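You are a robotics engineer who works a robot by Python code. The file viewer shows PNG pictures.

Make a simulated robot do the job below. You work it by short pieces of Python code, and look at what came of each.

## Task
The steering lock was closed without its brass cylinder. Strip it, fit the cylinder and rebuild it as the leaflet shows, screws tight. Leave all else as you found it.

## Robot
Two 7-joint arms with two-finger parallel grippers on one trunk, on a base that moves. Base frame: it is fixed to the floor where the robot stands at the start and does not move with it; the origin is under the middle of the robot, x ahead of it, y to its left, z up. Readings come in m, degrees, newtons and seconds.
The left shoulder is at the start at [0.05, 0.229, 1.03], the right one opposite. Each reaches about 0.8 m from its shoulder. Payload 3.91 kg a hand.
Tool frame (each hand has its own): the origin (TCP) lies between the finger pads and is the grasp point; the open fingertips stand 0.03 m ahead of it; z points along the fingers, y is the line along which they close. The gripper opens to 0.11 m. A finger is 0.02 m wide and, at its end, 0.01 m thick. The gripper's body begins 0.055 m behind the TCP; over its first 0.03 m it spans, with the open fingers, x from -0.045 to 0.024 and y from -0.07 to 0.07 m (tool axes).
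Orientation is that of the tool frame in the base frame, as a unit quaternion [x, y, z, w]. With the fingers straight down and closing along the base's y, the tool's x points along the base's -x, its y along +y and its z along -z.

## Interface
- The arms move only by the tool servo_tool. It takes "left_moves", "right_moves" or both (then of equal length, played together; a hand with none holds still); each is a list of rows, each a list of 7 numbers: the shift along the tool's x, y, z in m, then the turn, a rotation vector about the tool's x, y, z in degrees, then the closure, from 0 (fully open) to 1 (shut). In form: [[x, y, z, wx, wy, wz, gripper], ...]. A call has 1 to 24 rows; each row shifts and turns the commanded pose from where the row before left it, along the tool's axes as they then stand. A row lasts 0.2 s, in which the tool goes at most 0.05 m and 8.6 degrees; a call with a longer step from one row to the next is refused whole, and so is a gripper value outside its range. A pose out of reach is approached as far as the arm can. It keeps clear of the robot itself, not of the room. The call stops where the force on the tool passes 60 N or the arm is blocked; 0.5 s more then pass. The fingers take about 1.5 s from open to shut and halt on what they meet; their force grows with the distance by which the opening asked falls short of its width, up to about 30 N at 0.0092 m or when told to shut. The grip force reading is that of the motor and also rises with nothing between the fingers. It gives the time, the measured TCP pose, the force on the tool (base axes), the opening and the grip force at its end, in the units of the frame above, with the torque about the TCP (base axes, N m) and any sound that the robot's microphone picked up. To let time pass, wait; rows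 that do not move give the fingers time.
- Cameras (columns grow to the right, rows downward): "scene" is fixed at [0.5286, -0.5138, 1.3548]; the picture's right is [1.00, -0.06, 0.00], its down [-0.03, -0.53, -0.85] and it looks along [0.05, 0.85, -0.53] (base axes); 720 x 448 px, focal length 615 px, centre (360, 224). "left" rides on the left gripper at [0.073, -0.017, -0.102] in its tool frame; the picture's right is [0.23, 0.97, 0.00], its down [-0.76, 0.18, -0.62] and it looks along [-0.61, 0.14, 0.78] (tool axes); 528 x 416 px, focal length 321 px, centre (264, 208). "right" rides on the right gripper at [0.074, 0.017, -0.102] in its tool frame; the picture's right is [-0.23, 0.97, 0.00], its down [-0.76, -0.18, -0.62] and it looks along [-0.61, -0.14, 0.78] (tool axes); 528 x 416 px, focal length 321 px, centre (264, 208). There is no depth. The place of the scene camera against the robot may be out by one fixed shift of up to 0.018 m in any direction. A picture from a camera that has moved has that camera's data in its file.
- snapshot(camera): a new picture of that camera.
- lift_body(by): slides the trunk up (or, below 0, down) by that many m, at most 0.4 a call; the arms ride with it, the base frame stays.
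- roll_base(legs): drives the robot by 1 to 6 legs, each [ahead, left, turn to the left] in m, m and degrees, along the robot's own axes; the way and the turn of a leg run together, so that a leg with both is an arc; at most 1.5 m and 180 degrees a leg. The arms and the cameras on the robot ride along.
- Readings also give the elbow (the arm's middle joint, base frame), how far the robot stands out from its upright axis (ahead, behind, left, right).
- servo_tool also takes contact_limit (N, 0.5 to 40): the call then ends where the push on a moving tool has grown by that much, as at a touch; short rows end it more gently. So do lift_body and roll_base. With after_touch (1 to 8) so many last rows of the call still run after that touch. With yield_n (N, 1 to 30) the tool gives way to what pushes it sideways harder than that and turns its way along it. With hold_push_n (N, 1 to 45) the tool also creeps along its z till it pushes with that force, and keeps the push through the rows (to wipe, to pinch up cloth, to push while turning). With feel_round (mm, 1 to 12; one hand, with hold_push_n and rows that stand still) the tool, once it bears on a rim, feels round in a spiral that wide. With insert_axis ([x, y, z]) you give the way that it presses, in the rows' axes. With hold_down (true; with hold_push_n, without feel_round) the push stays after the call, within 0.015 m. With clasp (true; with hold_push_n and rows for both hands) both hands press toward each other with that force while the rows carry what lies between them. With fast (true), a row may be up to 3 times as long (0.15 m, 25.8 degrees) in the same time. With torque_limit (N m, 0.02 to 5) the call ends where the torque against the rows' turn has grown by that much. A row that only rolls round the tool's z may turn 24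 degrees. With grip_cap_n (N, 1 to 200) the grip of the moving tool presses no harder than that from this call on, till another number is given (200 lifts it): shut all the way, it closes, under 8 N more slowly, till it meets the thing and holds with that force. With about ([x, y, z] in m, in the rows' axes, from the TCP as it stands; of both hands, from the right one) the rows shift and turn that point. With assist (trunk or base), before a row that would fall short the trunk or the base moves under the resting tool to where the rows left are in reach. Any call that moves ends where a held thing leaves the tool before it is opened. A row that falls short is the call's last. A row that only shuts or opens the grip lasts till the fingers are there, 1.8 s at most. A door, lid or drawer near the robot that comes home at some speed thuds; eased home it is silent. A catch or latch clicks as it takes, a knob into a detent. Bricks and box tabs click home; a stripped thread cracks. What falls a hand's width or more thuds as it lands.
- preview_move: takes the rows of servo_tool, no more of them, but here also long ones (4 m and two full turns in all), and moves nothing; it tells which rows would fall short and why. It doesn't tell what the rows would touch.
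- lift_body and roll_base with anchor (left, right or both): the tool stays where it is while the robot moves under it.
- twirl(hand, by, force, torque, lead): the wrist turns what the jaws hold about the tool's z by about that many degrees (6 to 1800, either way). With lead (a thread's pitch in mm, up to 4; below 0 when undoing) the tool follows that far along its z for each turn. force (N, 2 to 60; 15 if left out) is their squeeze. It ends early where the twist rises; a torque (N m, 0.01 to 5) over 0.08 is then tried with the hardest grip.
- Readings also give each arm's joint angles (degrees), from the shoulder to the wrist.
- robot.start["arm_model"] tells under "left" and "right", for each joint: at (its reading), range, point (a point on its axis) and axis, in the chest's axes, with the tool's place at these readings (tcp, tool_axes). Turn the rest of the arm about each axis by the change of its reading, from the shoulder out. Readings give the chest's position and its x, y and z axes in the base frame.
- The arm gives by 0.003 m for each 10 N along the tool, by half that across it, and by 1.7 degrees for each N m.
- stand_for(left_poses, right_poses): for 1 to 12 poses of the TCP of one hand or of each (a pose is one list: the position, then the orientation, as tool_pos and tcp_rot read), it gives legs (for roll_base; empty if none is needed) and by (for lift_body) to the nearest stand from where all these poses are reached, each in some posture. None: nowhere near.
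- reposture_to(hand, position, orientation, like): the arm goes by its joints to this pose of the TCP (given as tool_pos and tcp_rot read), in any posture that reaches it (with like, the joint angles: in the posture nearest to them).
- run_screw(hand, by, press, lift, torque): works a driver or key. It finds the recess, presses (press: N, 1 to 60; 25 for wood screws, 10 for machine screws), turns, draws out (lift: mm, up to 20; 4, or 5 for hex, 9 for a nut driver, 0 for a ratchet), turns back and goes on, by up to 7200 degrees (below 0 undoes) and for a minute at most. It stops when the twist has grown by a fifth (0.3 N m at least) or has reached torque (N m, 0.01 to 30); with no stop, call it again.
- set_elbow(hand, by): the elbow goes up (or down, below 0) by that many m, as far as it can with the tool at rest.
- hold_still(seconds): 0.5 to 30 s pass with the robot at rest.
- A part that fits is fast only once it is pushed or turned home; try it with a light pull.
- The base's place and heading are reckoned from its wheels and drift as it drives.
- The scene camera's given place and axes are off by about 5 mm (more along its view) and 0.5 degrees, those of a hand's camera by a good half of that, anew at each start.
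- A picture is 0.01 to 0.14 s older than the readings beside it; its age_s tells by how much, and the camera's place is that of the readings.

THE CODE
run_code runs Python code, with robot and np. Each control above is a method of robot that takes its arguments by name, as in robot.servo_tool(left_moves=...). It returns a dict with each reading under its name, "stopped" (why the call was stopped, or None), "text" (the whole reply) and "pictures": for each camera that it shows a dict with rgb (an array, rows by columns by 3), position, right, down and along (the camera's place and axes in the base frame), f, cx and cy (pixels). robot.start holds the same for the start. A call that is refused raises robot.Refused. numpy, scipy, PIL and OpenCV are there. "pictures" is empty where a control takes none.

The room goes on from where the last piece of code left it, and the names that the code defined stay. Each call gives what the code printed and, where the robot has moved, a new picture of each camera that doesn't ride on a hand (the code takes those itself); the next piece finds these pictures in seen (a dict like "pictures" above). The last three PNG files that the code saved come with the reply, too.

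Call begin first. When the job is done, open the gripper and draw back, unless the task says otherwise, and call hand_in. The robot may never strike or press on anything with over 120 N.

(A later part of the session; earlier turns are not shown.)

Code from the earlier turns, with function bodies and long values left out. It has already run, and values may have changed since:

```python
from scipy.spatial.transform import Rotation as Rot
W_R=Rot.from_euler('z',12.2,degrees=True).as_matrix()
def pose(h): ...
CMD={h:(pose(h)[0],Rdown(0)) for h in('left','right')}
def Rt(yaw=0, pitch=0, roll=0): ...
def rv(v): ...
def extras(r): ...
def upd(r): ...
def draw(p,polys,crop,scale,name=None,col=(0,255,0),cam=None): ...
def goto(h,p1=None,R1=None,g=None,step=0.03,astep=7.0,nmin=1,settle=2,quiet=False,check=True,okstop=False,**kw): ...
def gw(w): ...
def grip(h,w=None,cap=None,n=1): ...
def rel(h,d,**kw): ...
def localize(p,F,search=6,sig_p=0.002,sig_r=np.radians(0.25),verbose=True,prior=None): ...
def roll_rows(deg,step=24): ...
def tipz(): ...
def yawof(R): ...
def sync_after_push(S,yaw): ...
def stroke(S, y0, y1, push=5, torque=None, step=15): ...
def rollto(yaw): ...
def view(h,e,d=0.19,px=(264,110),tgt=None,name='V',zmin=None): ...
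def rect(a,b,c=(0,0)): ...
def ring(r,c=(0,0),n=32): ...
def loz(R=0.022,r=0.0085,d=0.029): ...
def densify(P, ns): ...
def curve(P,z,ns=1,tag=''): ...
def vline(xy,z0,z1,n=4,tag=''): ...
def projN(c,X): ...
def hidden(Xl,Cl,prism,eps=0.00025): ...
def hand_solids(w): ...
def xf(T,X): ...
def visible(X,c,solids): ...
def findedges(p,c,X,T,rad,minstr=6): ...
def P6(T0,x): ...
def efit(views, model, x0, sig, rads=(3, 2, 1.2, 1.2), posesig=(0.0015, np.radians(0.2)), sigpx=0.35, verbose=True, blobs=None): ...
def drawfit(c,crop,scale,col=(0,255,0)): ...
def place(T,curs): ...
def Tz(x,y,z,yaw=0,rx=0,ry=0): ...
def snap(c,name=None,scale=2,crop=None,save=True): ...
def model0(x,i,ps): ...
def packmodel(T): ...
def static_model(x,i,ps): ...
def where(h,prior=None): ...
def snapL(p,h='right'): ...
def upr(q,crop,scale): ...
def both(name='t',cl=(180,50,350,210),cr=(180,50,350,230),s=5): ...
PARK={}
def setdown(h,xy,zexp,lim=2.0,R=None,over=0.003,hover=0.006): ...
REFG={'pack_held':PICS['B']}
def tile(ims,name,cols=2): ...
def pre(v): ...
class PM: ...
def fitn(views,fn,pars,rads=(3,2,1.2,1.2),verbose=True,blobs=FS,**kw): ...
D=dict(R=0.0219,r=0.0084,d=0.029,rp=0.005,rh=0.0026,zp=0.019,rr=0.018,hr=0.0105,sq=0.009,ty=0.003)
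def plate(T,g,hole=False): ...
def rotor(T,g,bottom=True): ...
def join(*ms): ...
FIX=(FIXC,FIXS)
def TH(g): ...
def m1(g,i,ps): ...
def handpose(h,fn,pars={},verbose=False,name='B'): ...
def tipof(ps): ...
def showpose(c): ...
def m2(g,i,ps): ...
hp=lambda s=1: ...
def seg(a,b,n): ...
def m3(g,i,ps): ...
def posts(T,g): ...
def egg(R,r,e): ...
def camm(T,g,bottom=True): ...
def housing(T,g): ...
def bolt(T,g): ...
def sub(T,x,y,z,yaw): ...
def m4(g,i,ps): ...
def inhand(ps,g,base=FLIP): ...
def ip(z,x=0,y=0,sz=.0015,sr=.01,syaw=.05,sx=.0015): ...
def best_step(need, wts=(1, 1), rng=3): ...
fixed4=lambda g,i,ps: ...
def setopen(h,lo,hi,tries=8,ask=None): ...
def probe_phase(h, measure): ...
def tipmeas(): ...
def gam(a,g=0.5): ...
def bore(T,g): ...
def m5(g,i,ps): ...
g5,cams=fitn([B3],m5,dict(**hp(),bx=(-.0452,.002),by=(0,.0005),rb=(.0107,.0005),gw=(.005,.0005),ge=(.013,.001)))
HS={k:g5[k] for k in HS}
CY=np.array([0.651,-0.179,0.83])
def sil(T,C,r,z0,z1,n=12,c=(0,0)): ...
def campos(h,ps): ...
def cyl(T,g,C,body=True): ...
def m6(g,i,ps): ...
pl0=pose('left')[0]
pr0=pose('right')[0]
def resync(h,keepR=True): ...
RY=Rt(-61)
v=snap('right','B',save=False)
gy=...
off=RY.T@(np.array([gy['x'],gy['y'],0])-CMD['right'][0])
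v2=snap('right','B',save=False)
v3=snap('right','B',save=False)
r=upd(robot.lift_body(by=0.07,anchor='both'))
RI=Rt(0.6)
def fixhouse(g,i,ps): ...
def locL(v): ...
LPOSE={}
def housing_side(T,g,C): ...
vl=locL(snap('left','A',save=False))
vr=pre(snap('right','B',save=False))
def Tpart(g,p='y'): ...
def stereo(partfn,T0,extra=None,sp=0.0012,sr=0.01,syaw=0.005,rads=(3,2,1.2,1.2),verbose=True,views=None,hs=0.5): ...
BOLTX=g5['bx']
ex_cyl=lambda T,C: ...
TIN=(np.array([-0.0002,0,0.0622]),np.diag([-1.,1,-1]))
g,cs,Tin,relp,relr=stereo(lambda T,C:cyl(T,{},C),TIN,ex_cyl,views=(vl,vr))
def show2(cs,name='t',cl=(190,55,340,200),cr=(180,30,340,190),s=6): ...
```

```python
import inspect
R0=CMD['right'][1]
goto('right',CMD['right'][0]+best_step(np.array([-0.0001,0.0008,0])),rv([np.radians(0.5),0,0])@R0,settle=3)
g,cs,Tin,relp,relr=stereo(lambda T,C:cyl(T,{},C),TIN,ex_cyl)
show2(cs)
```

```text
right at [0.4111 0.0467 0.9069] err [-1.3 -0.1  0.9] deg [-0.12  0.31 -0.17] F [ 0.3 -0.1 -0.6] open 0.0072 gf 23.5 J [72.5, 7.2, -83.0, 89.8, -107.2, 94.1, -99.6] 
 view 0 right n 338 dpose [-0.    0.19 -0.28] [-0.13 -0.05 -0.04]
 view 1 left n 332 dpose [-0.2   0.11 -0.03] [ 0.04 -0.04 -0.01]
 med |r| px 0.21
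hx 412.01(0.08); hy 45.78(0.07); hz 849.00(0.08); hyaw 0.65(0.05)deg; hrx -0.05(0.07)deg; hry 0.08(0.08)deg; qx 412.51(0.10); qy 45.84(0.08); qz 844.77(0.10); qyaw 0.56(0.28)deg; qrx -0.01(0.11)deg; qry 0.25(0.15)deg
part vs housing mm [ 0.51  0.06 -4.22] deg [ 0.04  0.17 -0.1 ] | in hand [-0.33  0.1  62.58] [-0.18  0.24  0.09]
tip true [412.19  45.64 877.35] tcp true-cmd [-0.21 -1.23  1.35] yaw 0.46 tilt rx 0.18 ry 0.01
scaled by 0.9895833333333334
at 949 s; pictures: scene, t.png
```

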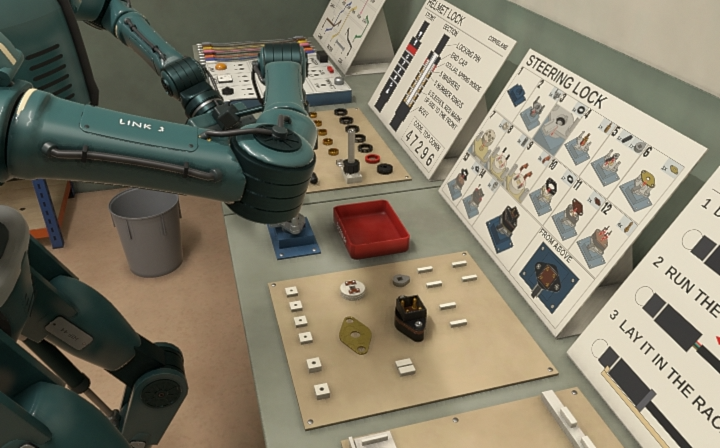

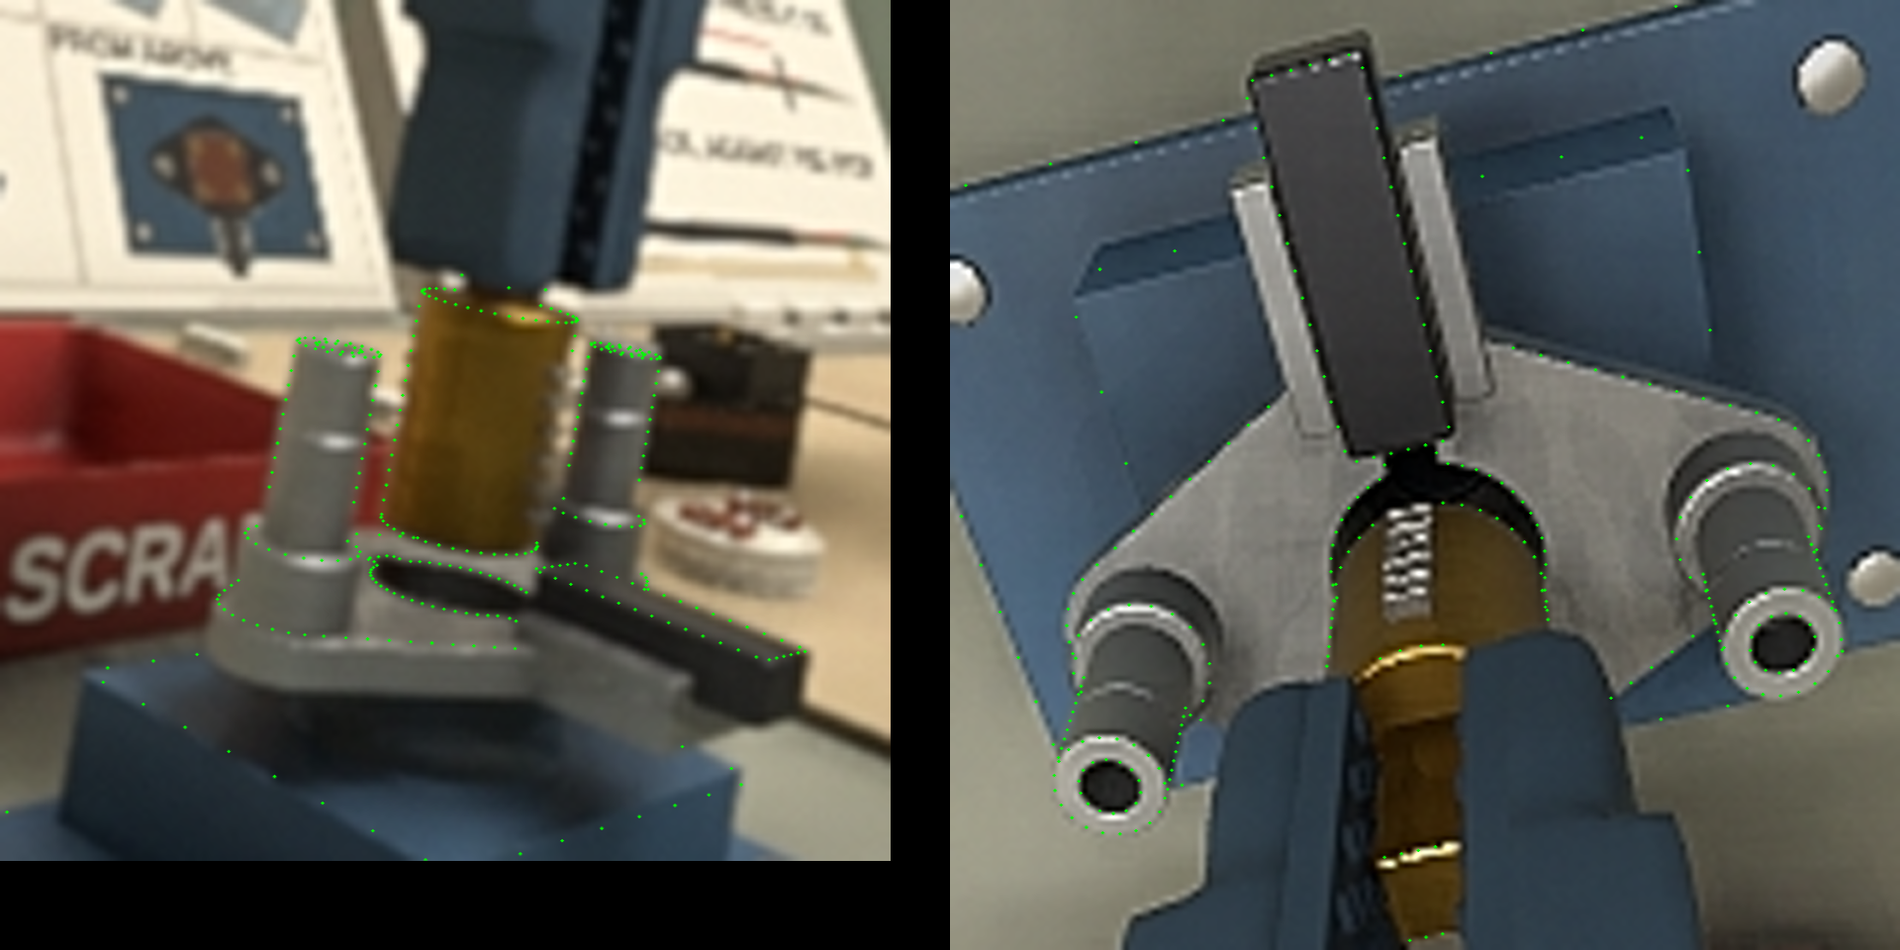

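```python
rel('right',[0,0,-0.005],step=0.003,settle=3)
g,cs,Tin,relp,relr=stereo(lambda T,C:cyl(T,{},C),TIN,ex_cyl)
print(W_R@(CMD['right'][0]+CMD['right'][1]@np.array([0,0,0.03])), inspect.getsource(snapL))
show2(cs)
```

```text
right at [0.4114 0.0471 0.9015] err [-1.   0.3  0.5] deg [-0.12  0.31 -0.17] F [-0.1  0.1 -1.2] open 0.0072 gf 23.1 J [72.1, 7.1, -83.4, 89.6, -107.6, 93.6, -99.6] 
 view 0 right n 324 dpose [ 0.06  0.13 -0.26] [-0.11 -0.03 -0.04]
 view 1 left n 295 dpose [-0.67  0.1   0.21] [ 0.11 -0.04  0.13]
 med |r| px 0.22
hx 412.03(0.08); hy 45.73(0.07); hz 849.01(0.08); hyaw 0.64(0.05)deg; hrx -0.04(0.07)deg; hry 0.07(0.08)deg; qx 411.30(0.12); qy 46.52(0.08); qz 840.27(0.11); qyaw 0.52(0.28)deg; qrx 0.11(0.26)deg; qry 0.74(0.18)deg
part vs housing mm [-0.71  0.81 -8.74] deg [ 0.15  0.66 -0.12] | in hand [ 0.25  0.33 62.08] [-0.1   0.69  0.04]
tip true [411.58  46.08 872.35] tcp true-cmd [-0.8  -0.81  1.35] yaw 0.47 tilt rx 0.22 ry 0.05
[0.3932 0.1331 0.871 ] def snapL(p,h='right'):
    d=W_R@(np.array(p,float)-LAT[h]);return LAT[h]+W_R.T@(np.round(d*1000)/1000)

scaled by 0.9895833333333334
at 950 s; pictures: scene, t.png
```

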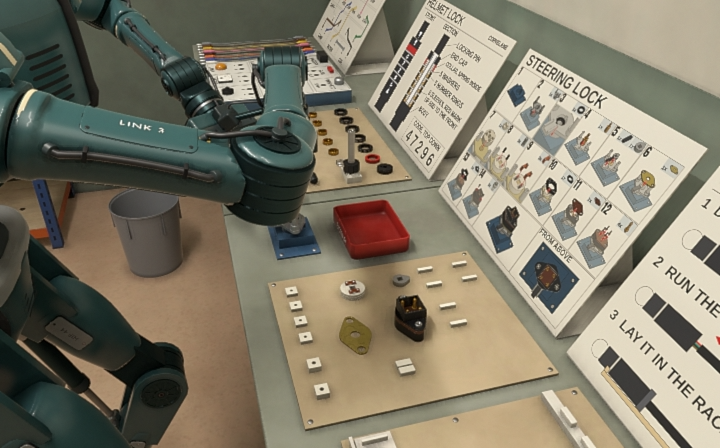

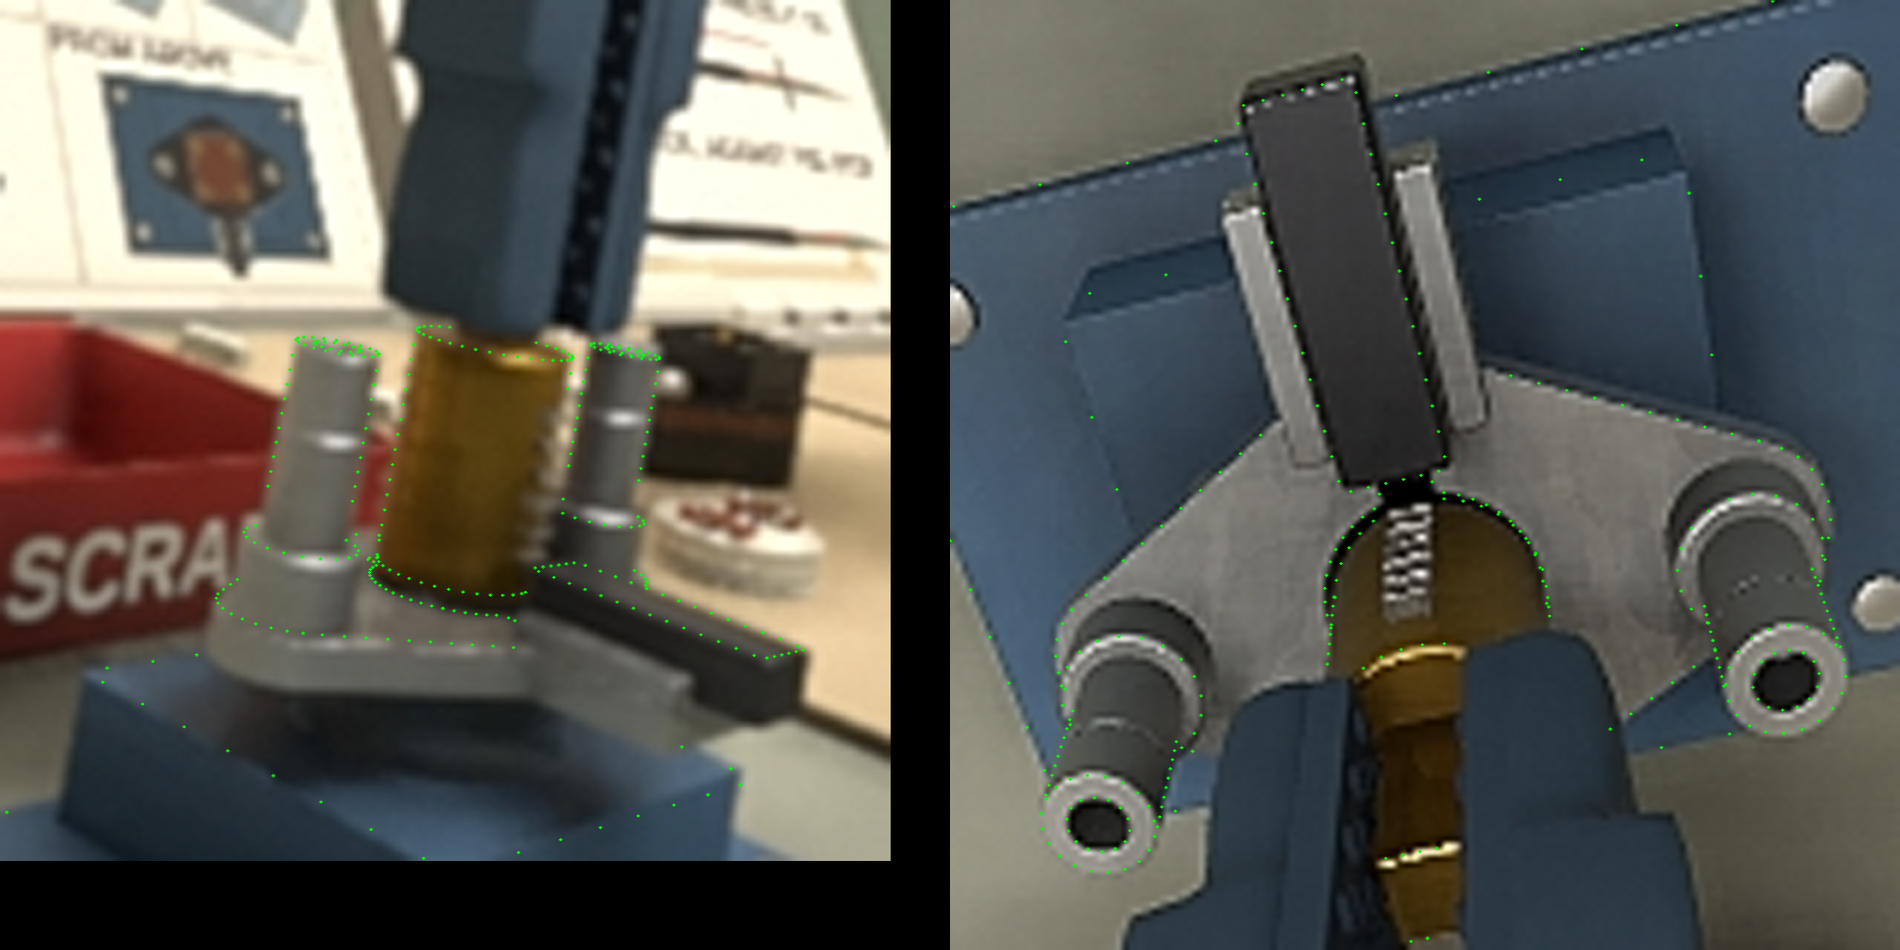

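```python
TINC=(np.array([-0.00031,0.00008,0.06258]),TIN[1]@rv(np.radians([-0.15,0.25,0.0])))
def meas_in(partfn,Tin,extra,h='right',show=False):
    # hand pose from the right camera only, part rigid in the hand
    v=pre(snap(h,'B',save=False))
    def m(g,i,ps):
        C=campos(h,ps);T=TH(g)
        ms=[FIX,housing_side(T,{},C)]+([extra(T,C)] if extra else [])
        c,s=join(*ms)
        P=(ps[0]+ps[1]@Tin[0],ps[1]@Tin[1])
        return c,s+partfn(P,C)[1]
    g,cs=fitn([v],m,hp(0.3),rads=(2.5,1.5,1.2),verbose=False)
    ps=cs[0]['pose'];T=TH(g);Q=(ps[0]+ps[1]@Tin[0],ps[1]@Tin[1])
    relp=T[1].T@(Q[0]-T[0]);relr=np.degrees(Rot.from_matrix(T[1].T@Q[1]).as_rotvec())
    print('part vs housing',(relp*1e3).round(2),relr.round(2),'housing',np.round([g['hx']*1e3,g['hy']*1e3,np.degrees(g['hyaw'])],2),end=' | ');showpose(cs[0])
    return relp,relr,cs[0],g
relp,relr,c,g=meas_in(lambda T,C:cyl(T,{},C),TINC,lambda T,C:bolt(T,dict(bx=BOLTX,by=0)))
rel('right',[0,-0.0004,0],settle=3)
relp,relr,c,g=meas_in(lambda T,C:cyl(T,{},C),TINC,lambda T,C:bolt(T,dict(bx=BOLTX,by=0)))
```

```text
part vs housing [-0.16  0.56 -9.25] [ 0.1   0.26 -0.18] housing [412.05  45.76   0.64] | tip true [411.61  46.13 872.31] tcp true-cmd [-0.77 -0.75  1.31] yaw 0.47 tilt rx 0.19 ry 0.06
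right at [0.4115 0.0472 0.9017] err [-0.9  0.8  0.7] deg [-0.12  0.31 -0.17] F [ 0.5 -0.3 -0.9] open 0.0072 gf 23.5 J [72.1, 7.1, -83.4, 89.6, -107.6, 93.6, -99.7] 
part vs housing [-0.1   0.61 -9.16] [ 0.09  0.24 -0.18] housing [412.03  45.78   0.65] | tip true [411.64  46.2  872.42] tcp true-cmd [-0.75 -0.26  1.42] yaw 0.47 tilt rx 0.18 ry 0.04
at 951 s; pictures: scene
```

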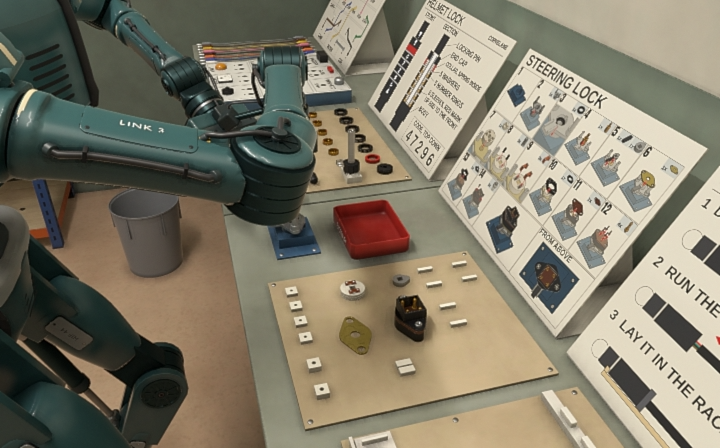

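```python
def tilt_about_tip(h,rx=0,ry=0,rz=0,L=0.03,d=(0,0,0),**kw):
    p,R=CMD[h];tip=p+R@np.array([0,0,L])+np.array(d);R1=rv(np.radians([rx,ry,rz]))@R
    return goto(h,tip-R1@np.array([0,0,L]),R1,settle=3,**kw)
tilt_about_tip('right',rx=-0.5)
relp,relr,c,g=meas_in(lambda T,C:cyl(T,{},C),TINC,lambda T,C:bolt(T,dict(bx=BOLTX,by=0)))
```

```text
right at [0.4116 0.047  0.9011] err [-0.8  0.3  0.1] deg [-0.01 -0.11 -0.06] F [-0.2 -0.3 -0.8] open 0.0072 gf 22.5 J [72.2, 6.9, -83.6, 89.5, -107.8, 93.8, -99.5] 
part vs housing [ 0.2   0.09 -9.71] [-0.24  0.11 -0.21] housing [412.08  45.79   0.66] | tip true [411.91  45.88 871.8 ] tcp true-cmd [-0.55 -0.67  0.8 ] yaw 0.45 tilt rx -0.17 ry -0.09
at 952 s; pictures: scene
```

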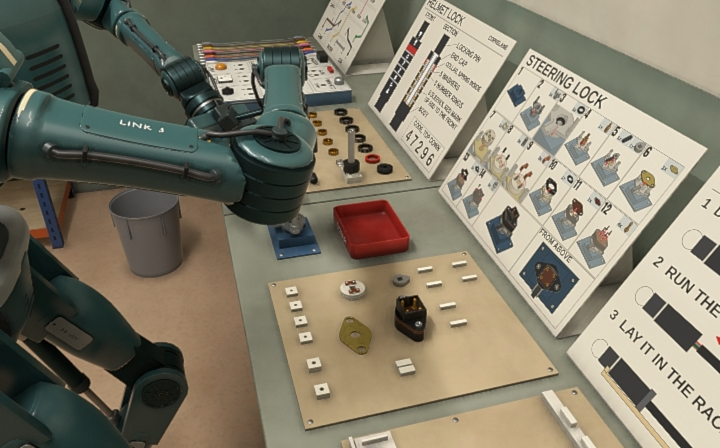

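```python
r=rel('right',[0,0,-0.005],step=0.0007,contact_limit=2.5,okstop=True,settle=2)
relp,relr,c,g=meas_in(lambda T,C:cyl(T,{},C),TINC,lambda T,C:bolt(T,dict(bx=BOLTX,by=0)))
both('t')
```

```text
right at [0.4112 0.048  0.897 ] err [-1.2  1.3  1. ] deg [-0.01 -0.11 -0.06] F [-0. -0. -1.] open 0.0072 gf 23.3 J [71.8, 7.0, -83.9, 89.3, -108.1, 93.3, -99.7] 
part vs housing [  0.24   0.07 -13.94] [-0.23  0.11 -0.23] housing [412.04  45.8    0.68] | tip true [411.91  45.86 867.7 ] tcp true-cmd [-0.55 -0.7   1.7 ] yaw 0.45 tilt rx -0.16 ry -0.09
at 954 s; pictures: scene, t.png
```

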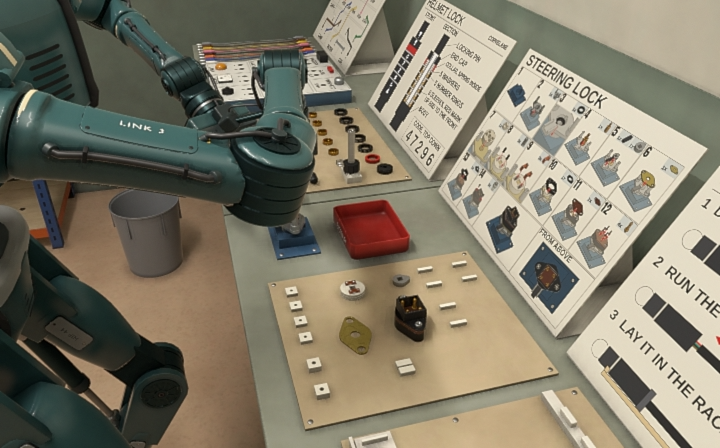

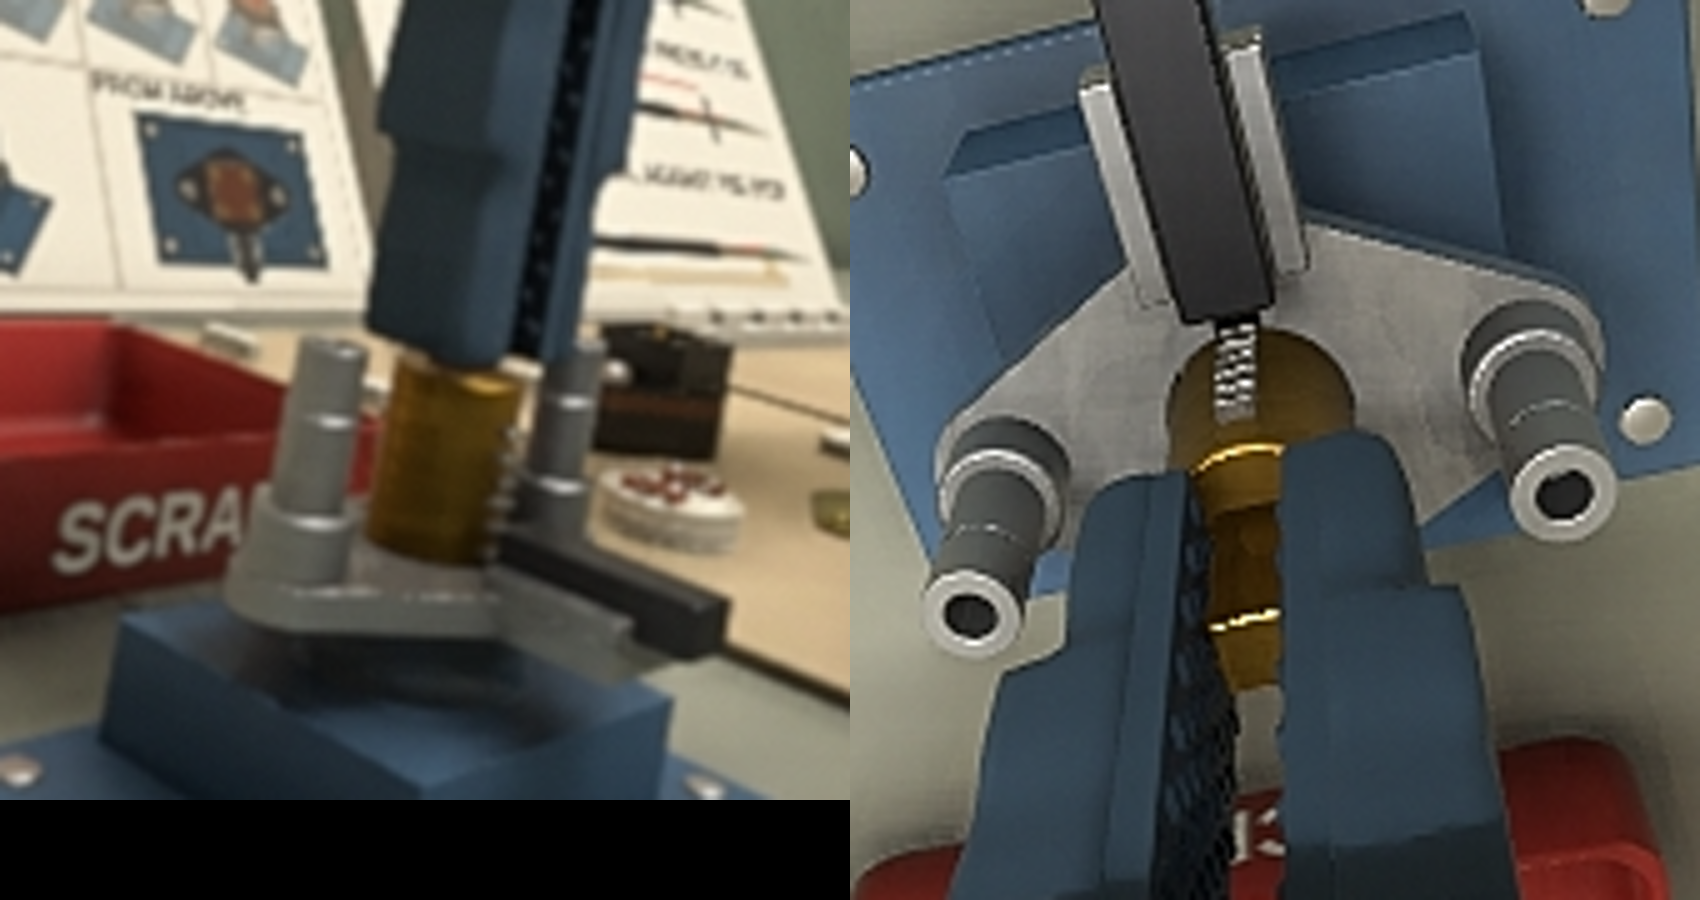

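```python
r=rel('right',[0,0,-0.015],step=0.001,contact_limit=3,okstop=True,settle=2)
relp,relr,c,g=meas_in(lambda T,C:cyl(T,{},C),TINC,lambda T,C:bolt(T,dict(bx=BOLTX,by=0)))
both('t')
```

```text
right at [0.4115 0.0462 0.8832] err [-1.  -0.4  2.2] deg [-0.01 -0.11 -0.06] F [-0.5  0.1 -0.9] open 0.0072 gf 22.8 J [70.3, 6.9, -84.3, 88.5, -109.6, 92.5, -100.3] 
part vs housing [  0.53  -0.23 -28.38] [-0.27  0.09 -0.19] housing [412.29  46.     0.61] | tip true [412.42  45.77 853.3 ] tcp true-cmd [-0.05 -0.77  2.3 ] yaw 0.42 tilt rx -0.18 ry -0.12
at 958 s; pictures: scene, t.png
```

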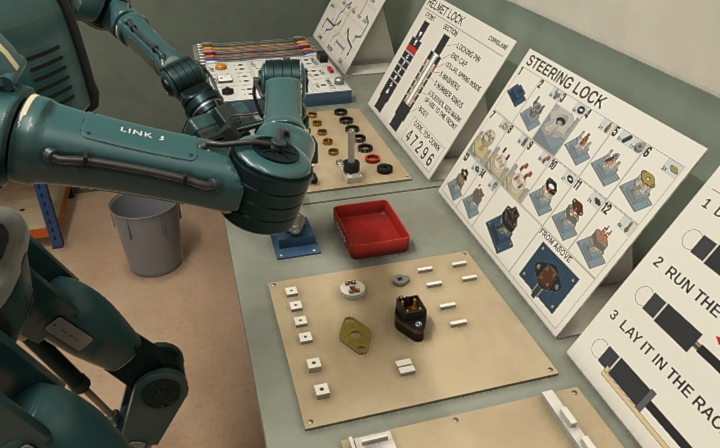

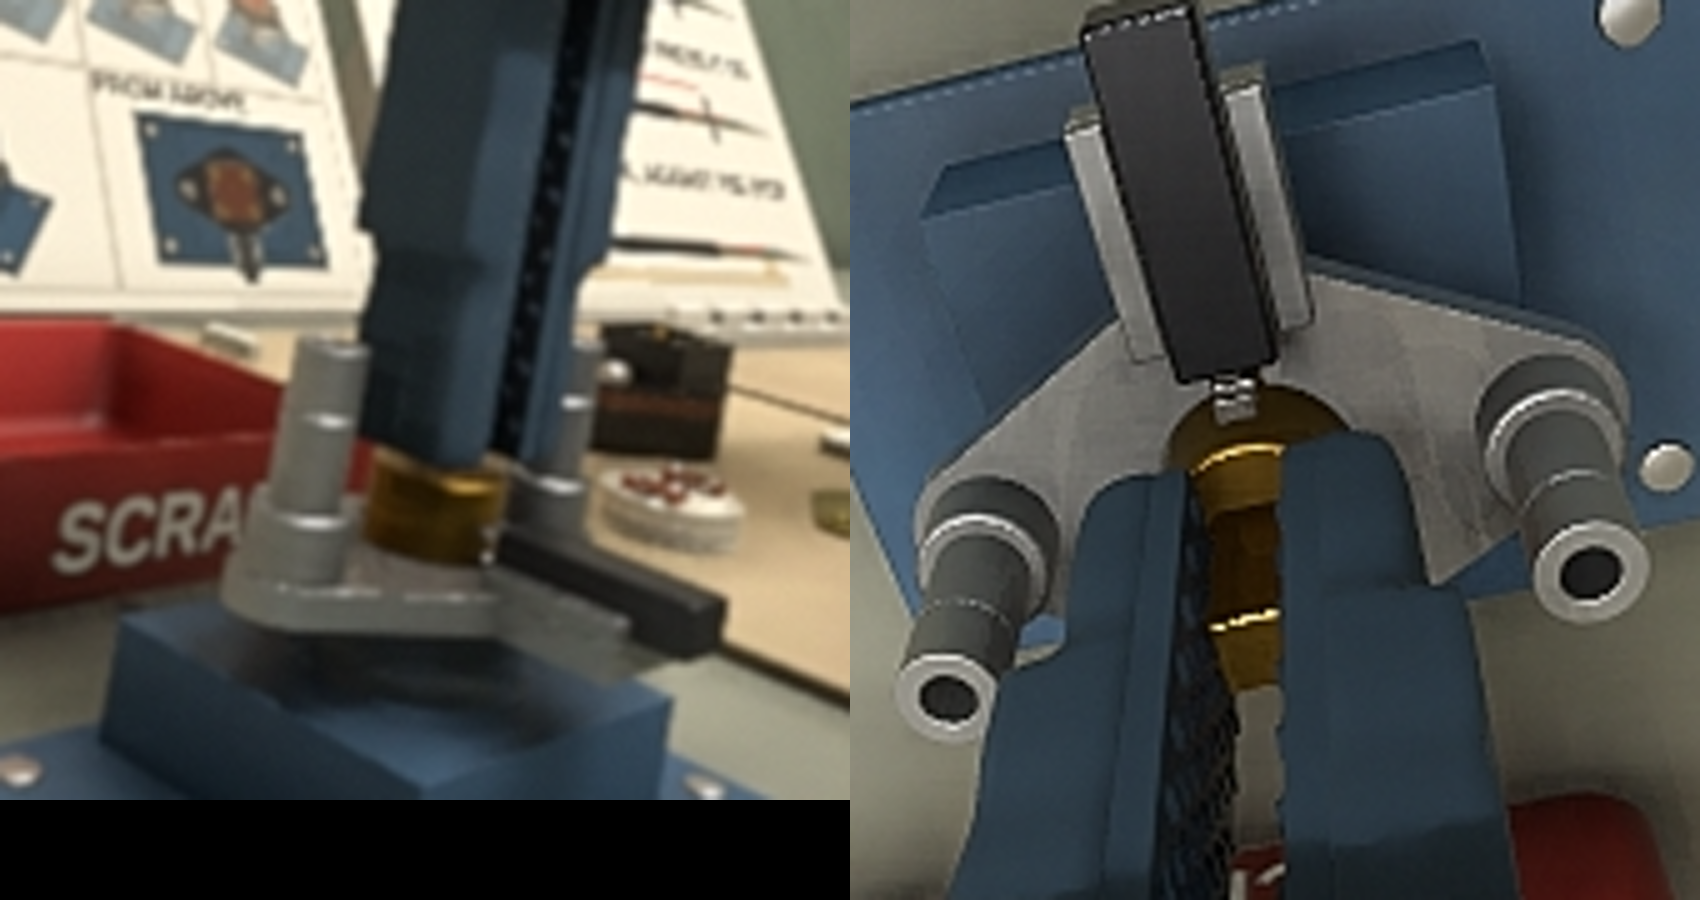

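```python
r=rel('right',[-0.0003,0,-0.008],step=0.001,contact_limit=3,okstop=True,settle=2)
relp,relr,c,g=meas_in(lambda T,C:cyl(T,{},C),TINC,lambda T,C:bolt(T,dict(bx=BOLTX,by=0)))
if not r['stopped']:
    r=rel('right',[0,0,-0.006],step=0.0005,contact_limit=3,okstop=True,settle=2)
    relp,relr,c,g=meas_in(lambda T,C:cyl(T,{},C),TINC,lambda T,C:bolt(T,dict(bx=BOLTX,by=0)))
both('t')
```

```text
right at [0.4122 0.0477 0.8753] err [0.1 1.  2.3] deg [-0.01 -0.11 -0.06] F [ 0.   0.1 -0.8] open 0.0072 gf 23.1 J [69.6, 6.7, -84.9, 87.8, -110.3, 91.7, -100.5] 
part vs housing [  0.39   0.35 -36.34] [-0.27  0.09  0.02] housing [412.45  46.11   0.39] | tip true [412.43  46.45 845.35] tcp true-cmd [ 0.25 -0.1   2.35] yaw 0.41 tilt rx -0.18 ry -0.12
right at [0.4106 0.0474 0.871 ] err [-1.5  0.8  4. ] deg [-0.01 -0.11 -0.06] F [-0.3  0.2  0.2] open 0.0072 gf 22.8 J [69.4, 6.8, -85.2, 87.7, -110.5, 91.3, -100.7] ['stopped in row 11 (right hand): the force on the tool change']
part vs housing [  0.34  -0.45 -40.28] [-0.31  0.02 -0.  ] housing [412.41  46.11   0.43] | tip true [412.31  45.66 841.51] tcp true-cmd [ 0.1  -0.87  0.51] yaw 0.42 tilt rx -0.21 ry -0.18
at 963 s; pictures: scene, t.png
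```

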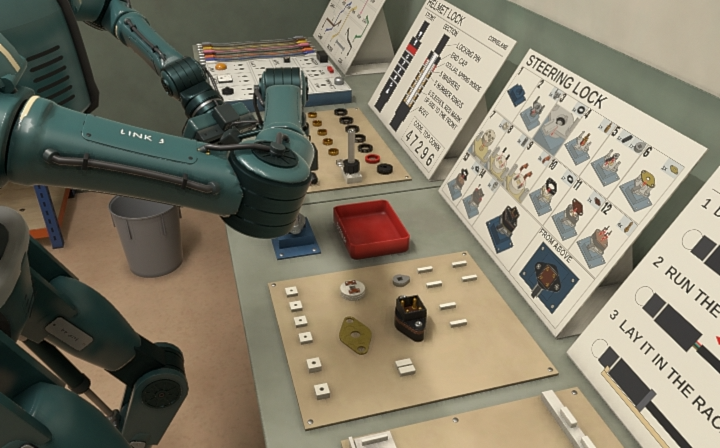

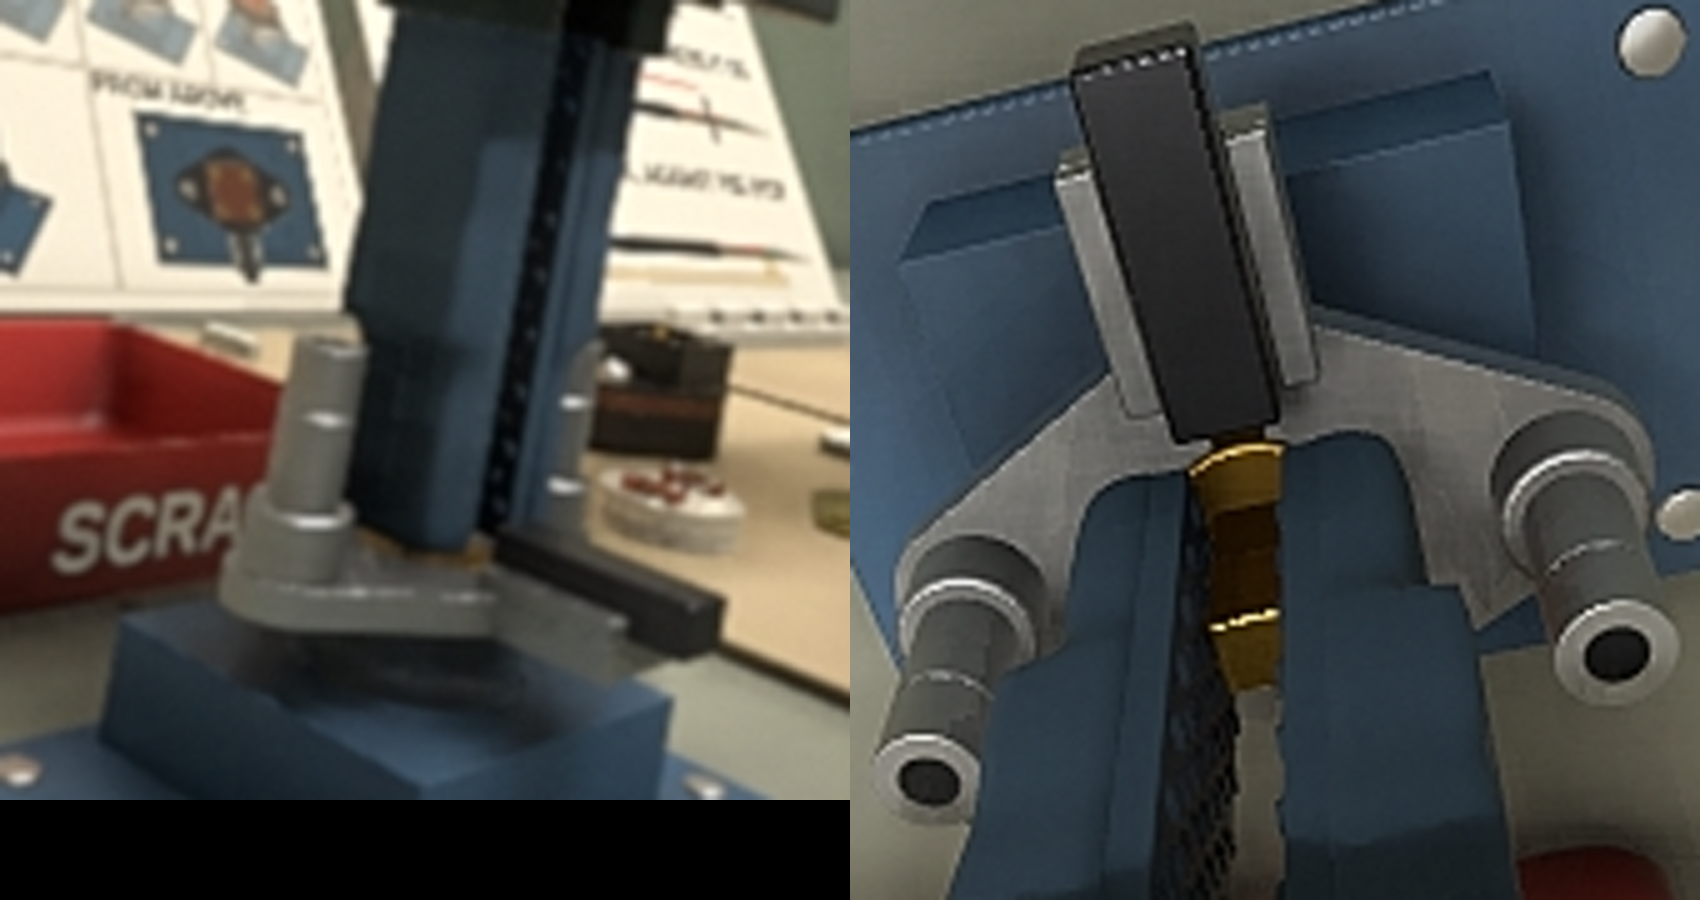

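```python
grip('right',0.015)
rel('right',[0,0,0.03],step=0.008,settle=2)
grip('right',0.040)
rel('right',[0,0,0.012],step=0.008,settle=2)
def fit_lock(extra,pars,rads=(3,2,1.2,1.2),hs=0.6,verbose=True):
    vl,vr=locL(snap('left','A',save=False)),pre(snap('right','B',save=False))
    hand=(vr['pose'],hand_solids(vr['w']))
    def m(g,i,ps):
        C=campos(('right','left')[i],ps);T=TH(g)
        c,s=join(FIX,housing_side(T,{},C),extra(T,C,g));return c,s+([hand] if i==1 else [])
    g,cs=fitn([vr,vl],m,dict(**hp(hs),**pars),rads=rads,verbose=verbose);showpose(cs[0]);return g,cs
def cyl_in(T,C,g):
    g={**CY,**g};P=(T[0]+T[1]@np.array([g['cx'],g['cy'],g['cz']]),T[1]@rv([g['crx'],g['cry'],0])@rv([0,0,g['cyaw']]))
    return cyl(P,{},C,body=False)
CY=dict(cx=0,cy=0,cz=-0.040,crx=0,cry=0,cyaw=0)
g,cs=fit_lock(lambda T,C,g:join(cyl_in(T,C,g),bolt(T,dict(bx=g['bx'],by=0))),dict(cx=(0,.0004),cy=(0,.0004),cz=(-0.040,.001),crx=(0,.008),cry=(0,.008),cyaw=(0,.03),bx=(BOLTX,.001)))
show2(cs,cr=(180,60,340,220))
```

```text
right grip: open 0.0153 gf 0.0 F [0.1 0.2 0.1] M [0.01, -0.01, 0.03] pos [0.4106 0.0474 0.871 ] 
right at [0.4116 0.048  0.9006] err [-0.5  1.4 -0.4] deg [-0.01 -0.11 -0.06] F [-0.4 -0.3  0.1] open 0.0153 gf 0.2 J [72.1, 6.8, -83.2, 89.4, -107.9, 94.2, -99.7] 
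right grip: open 0.0403 gf 0.1 F [ 0.2 -0.1 -0. ] M [0.0, 0.02, -0.01] pos [0.4116 0.048  0.9006] 
right at [0.4117 0.0461 0.9126] err [-0.4 -0.5 -0.4] deg [-0.01 -0.11 -0.06] F [-0.5 -0.4  0.2] open 0.0403 gf 0.0 J [73.1, 6.9, -82.5, 90.0, -106.9, 95.2, -99.3] 
 view 0 right n 264 dpose [ 0.13  0.12 -0.25] [-0.09  0.03 -0.03]
 view 1 left n 259 dpose [-0.15  0.74  0.57] [0.1  0.11 0.09]
 med |r| px 0.2
hx 412.61(0.09); hy 46.04(0.08); hz 848.96(0.09); hyaw 0.57(0.06)deg; hrx -0.09(0.08)deg; hry -0.01(0.09)deg; cx 0.05(0.24); cy -0.16(0.19); cz -39.47(0.08); crx 0.12(0.25)deg; cry 0.10(0.29)deg; cyaw 0.95(0.65)deg; bx -45.86(0.06)
tip true [412.32  45.99 883.04] tcp true-cmd [ 0.22 -0.57  0.04] yaw 0.45 tilt rx -0.14 ry 0.03
scaled by 0.9895833333333334
at 968 s; pictures: scene, t.png
```

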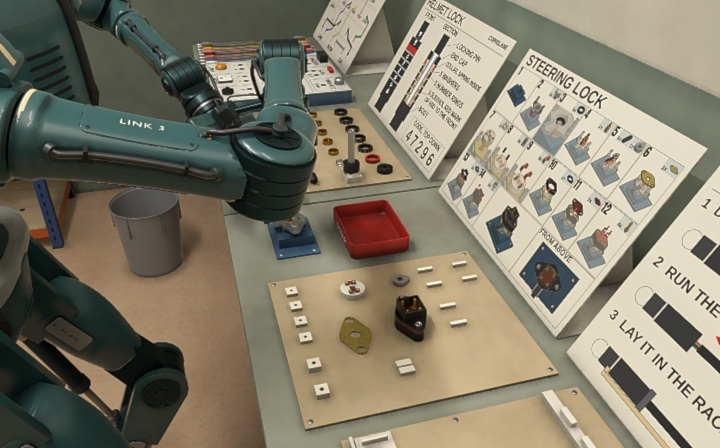

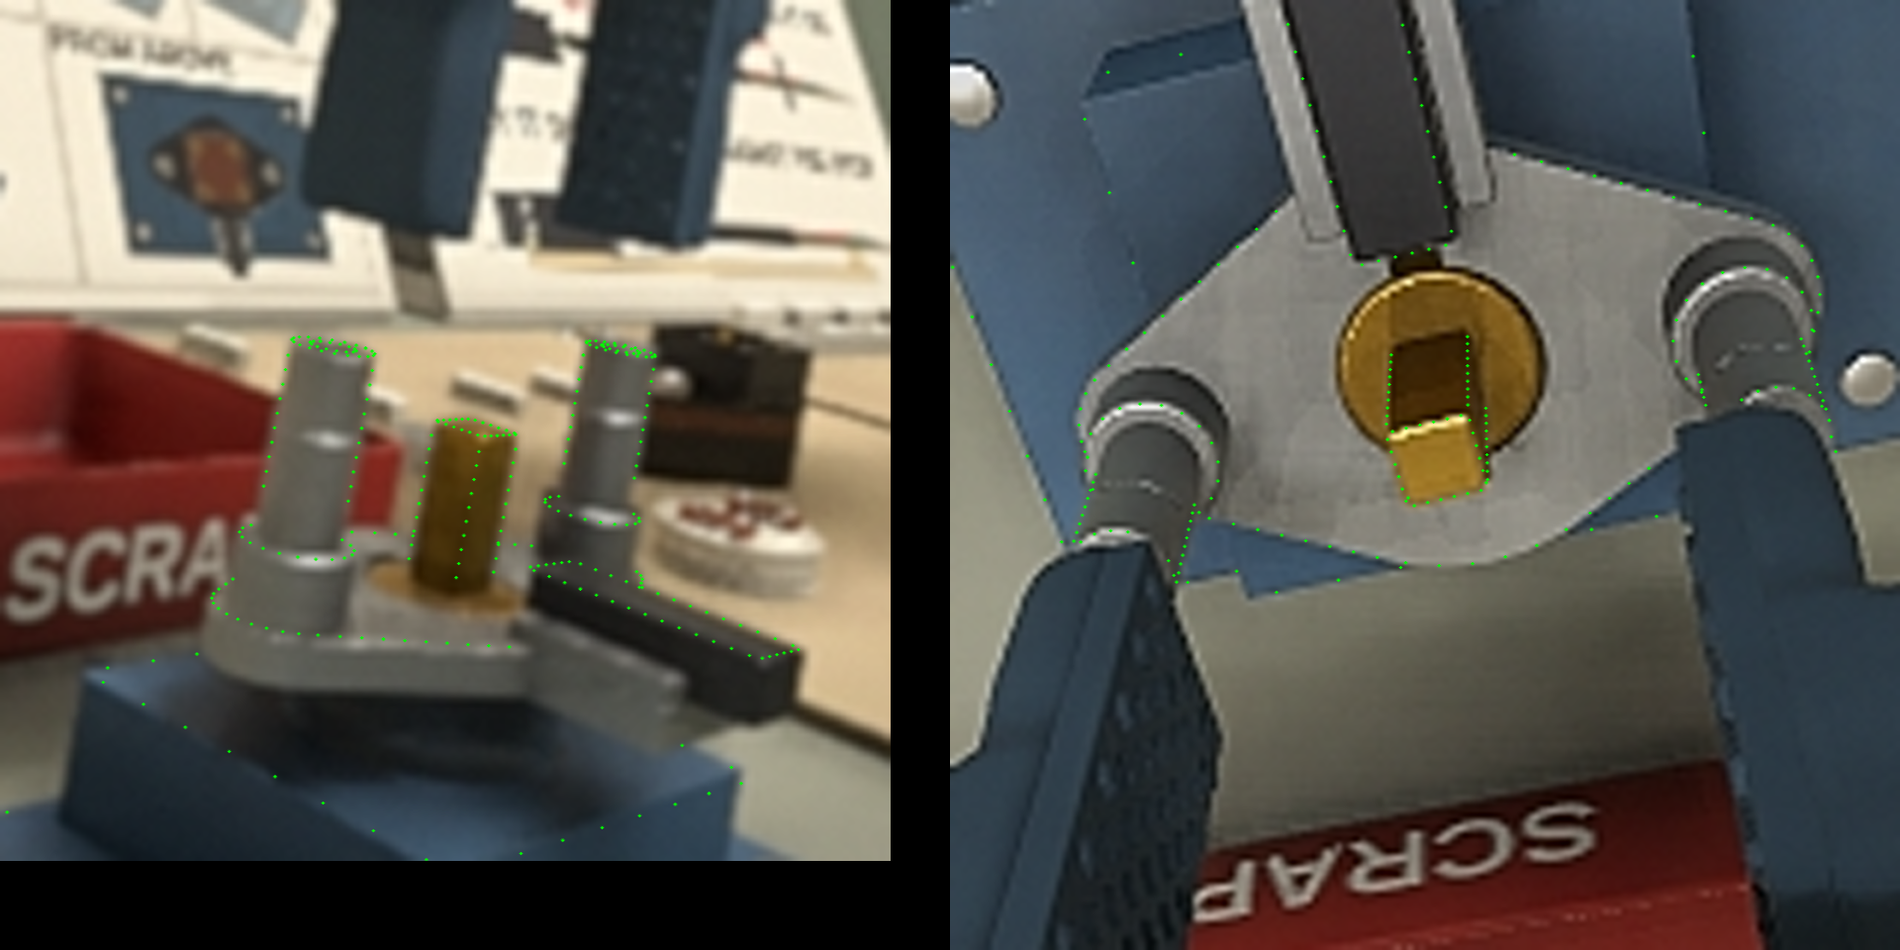

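```python
for k in HS: HS[k]=g[k]
for k in CY: CY[k]=g[k]
print({k:(np.round(v,4) if isinstance(v,np.ndarray) else v) for k,v in PARK.items()}, list(REFG))
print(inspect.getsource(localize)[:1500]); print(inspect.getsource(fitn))
goto('right',[0.4121,0.0466,0.94],Rt(1),quiet=True)
goto('right',[0.545,-0.118,0.93],Rt(1),g=gw(0.036),quiet=True)
goto('right',[0.545,-0.118,0.862],Rt(1),step=0.015)
p=snap('right','B',scale=2)
```

```text
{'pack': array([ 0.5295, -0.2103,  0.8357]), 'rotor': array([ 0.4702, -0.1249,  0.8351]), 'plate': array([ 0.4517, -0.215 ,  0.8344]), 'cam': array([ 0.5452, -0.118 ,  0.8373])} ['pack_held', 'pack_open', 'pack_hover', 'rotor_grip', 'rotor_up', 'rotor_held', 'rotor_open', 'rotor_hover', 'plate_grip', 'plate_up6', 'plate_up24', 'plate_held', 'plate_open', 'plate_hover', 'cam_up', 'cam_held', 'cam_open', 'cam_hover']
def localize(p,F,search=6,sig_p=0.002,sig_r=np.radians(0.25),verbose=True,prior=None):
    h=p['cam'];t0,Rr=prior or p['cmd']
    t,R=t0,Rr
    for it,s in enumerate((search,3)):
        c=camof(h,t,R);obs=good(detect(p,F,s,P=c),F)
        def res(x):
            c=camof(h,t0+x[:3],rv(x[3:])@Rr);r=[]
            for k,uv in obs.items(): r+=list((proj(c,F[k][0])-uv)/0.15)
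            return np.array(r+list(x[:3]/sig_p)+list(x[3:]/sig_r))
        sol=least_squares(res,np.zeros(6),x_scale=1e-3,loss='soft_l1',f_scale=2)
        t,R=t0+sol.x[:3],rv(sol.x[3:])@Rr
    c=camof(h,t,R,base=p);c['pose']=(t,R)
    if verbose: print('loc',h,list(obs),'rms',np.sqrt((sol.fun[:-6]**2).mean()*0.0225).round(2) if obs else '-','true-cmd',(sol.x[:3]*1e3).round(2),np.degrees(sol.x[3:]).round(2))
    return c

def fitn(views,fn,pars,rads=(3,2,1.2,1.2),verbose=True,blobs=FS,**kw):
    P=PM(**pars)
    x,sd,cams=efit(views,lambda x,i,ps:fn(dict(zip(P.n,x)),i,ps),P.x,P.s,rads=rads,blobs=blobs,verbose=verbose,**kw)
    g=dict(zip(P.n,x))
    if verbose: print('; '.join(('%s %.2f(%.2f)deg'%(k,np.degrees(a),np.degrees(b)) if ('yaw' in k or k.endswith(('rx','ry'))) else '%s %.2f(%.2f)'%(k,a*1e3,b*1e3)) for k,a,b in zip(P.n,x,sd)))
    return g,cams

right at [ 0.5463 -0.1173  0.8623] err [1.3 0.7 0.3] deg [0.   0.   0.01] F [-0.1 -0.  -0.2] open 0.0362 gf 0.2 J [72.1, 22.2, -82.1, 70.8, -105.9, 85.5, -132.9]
at 972 s; pictures: scene, B.png
```

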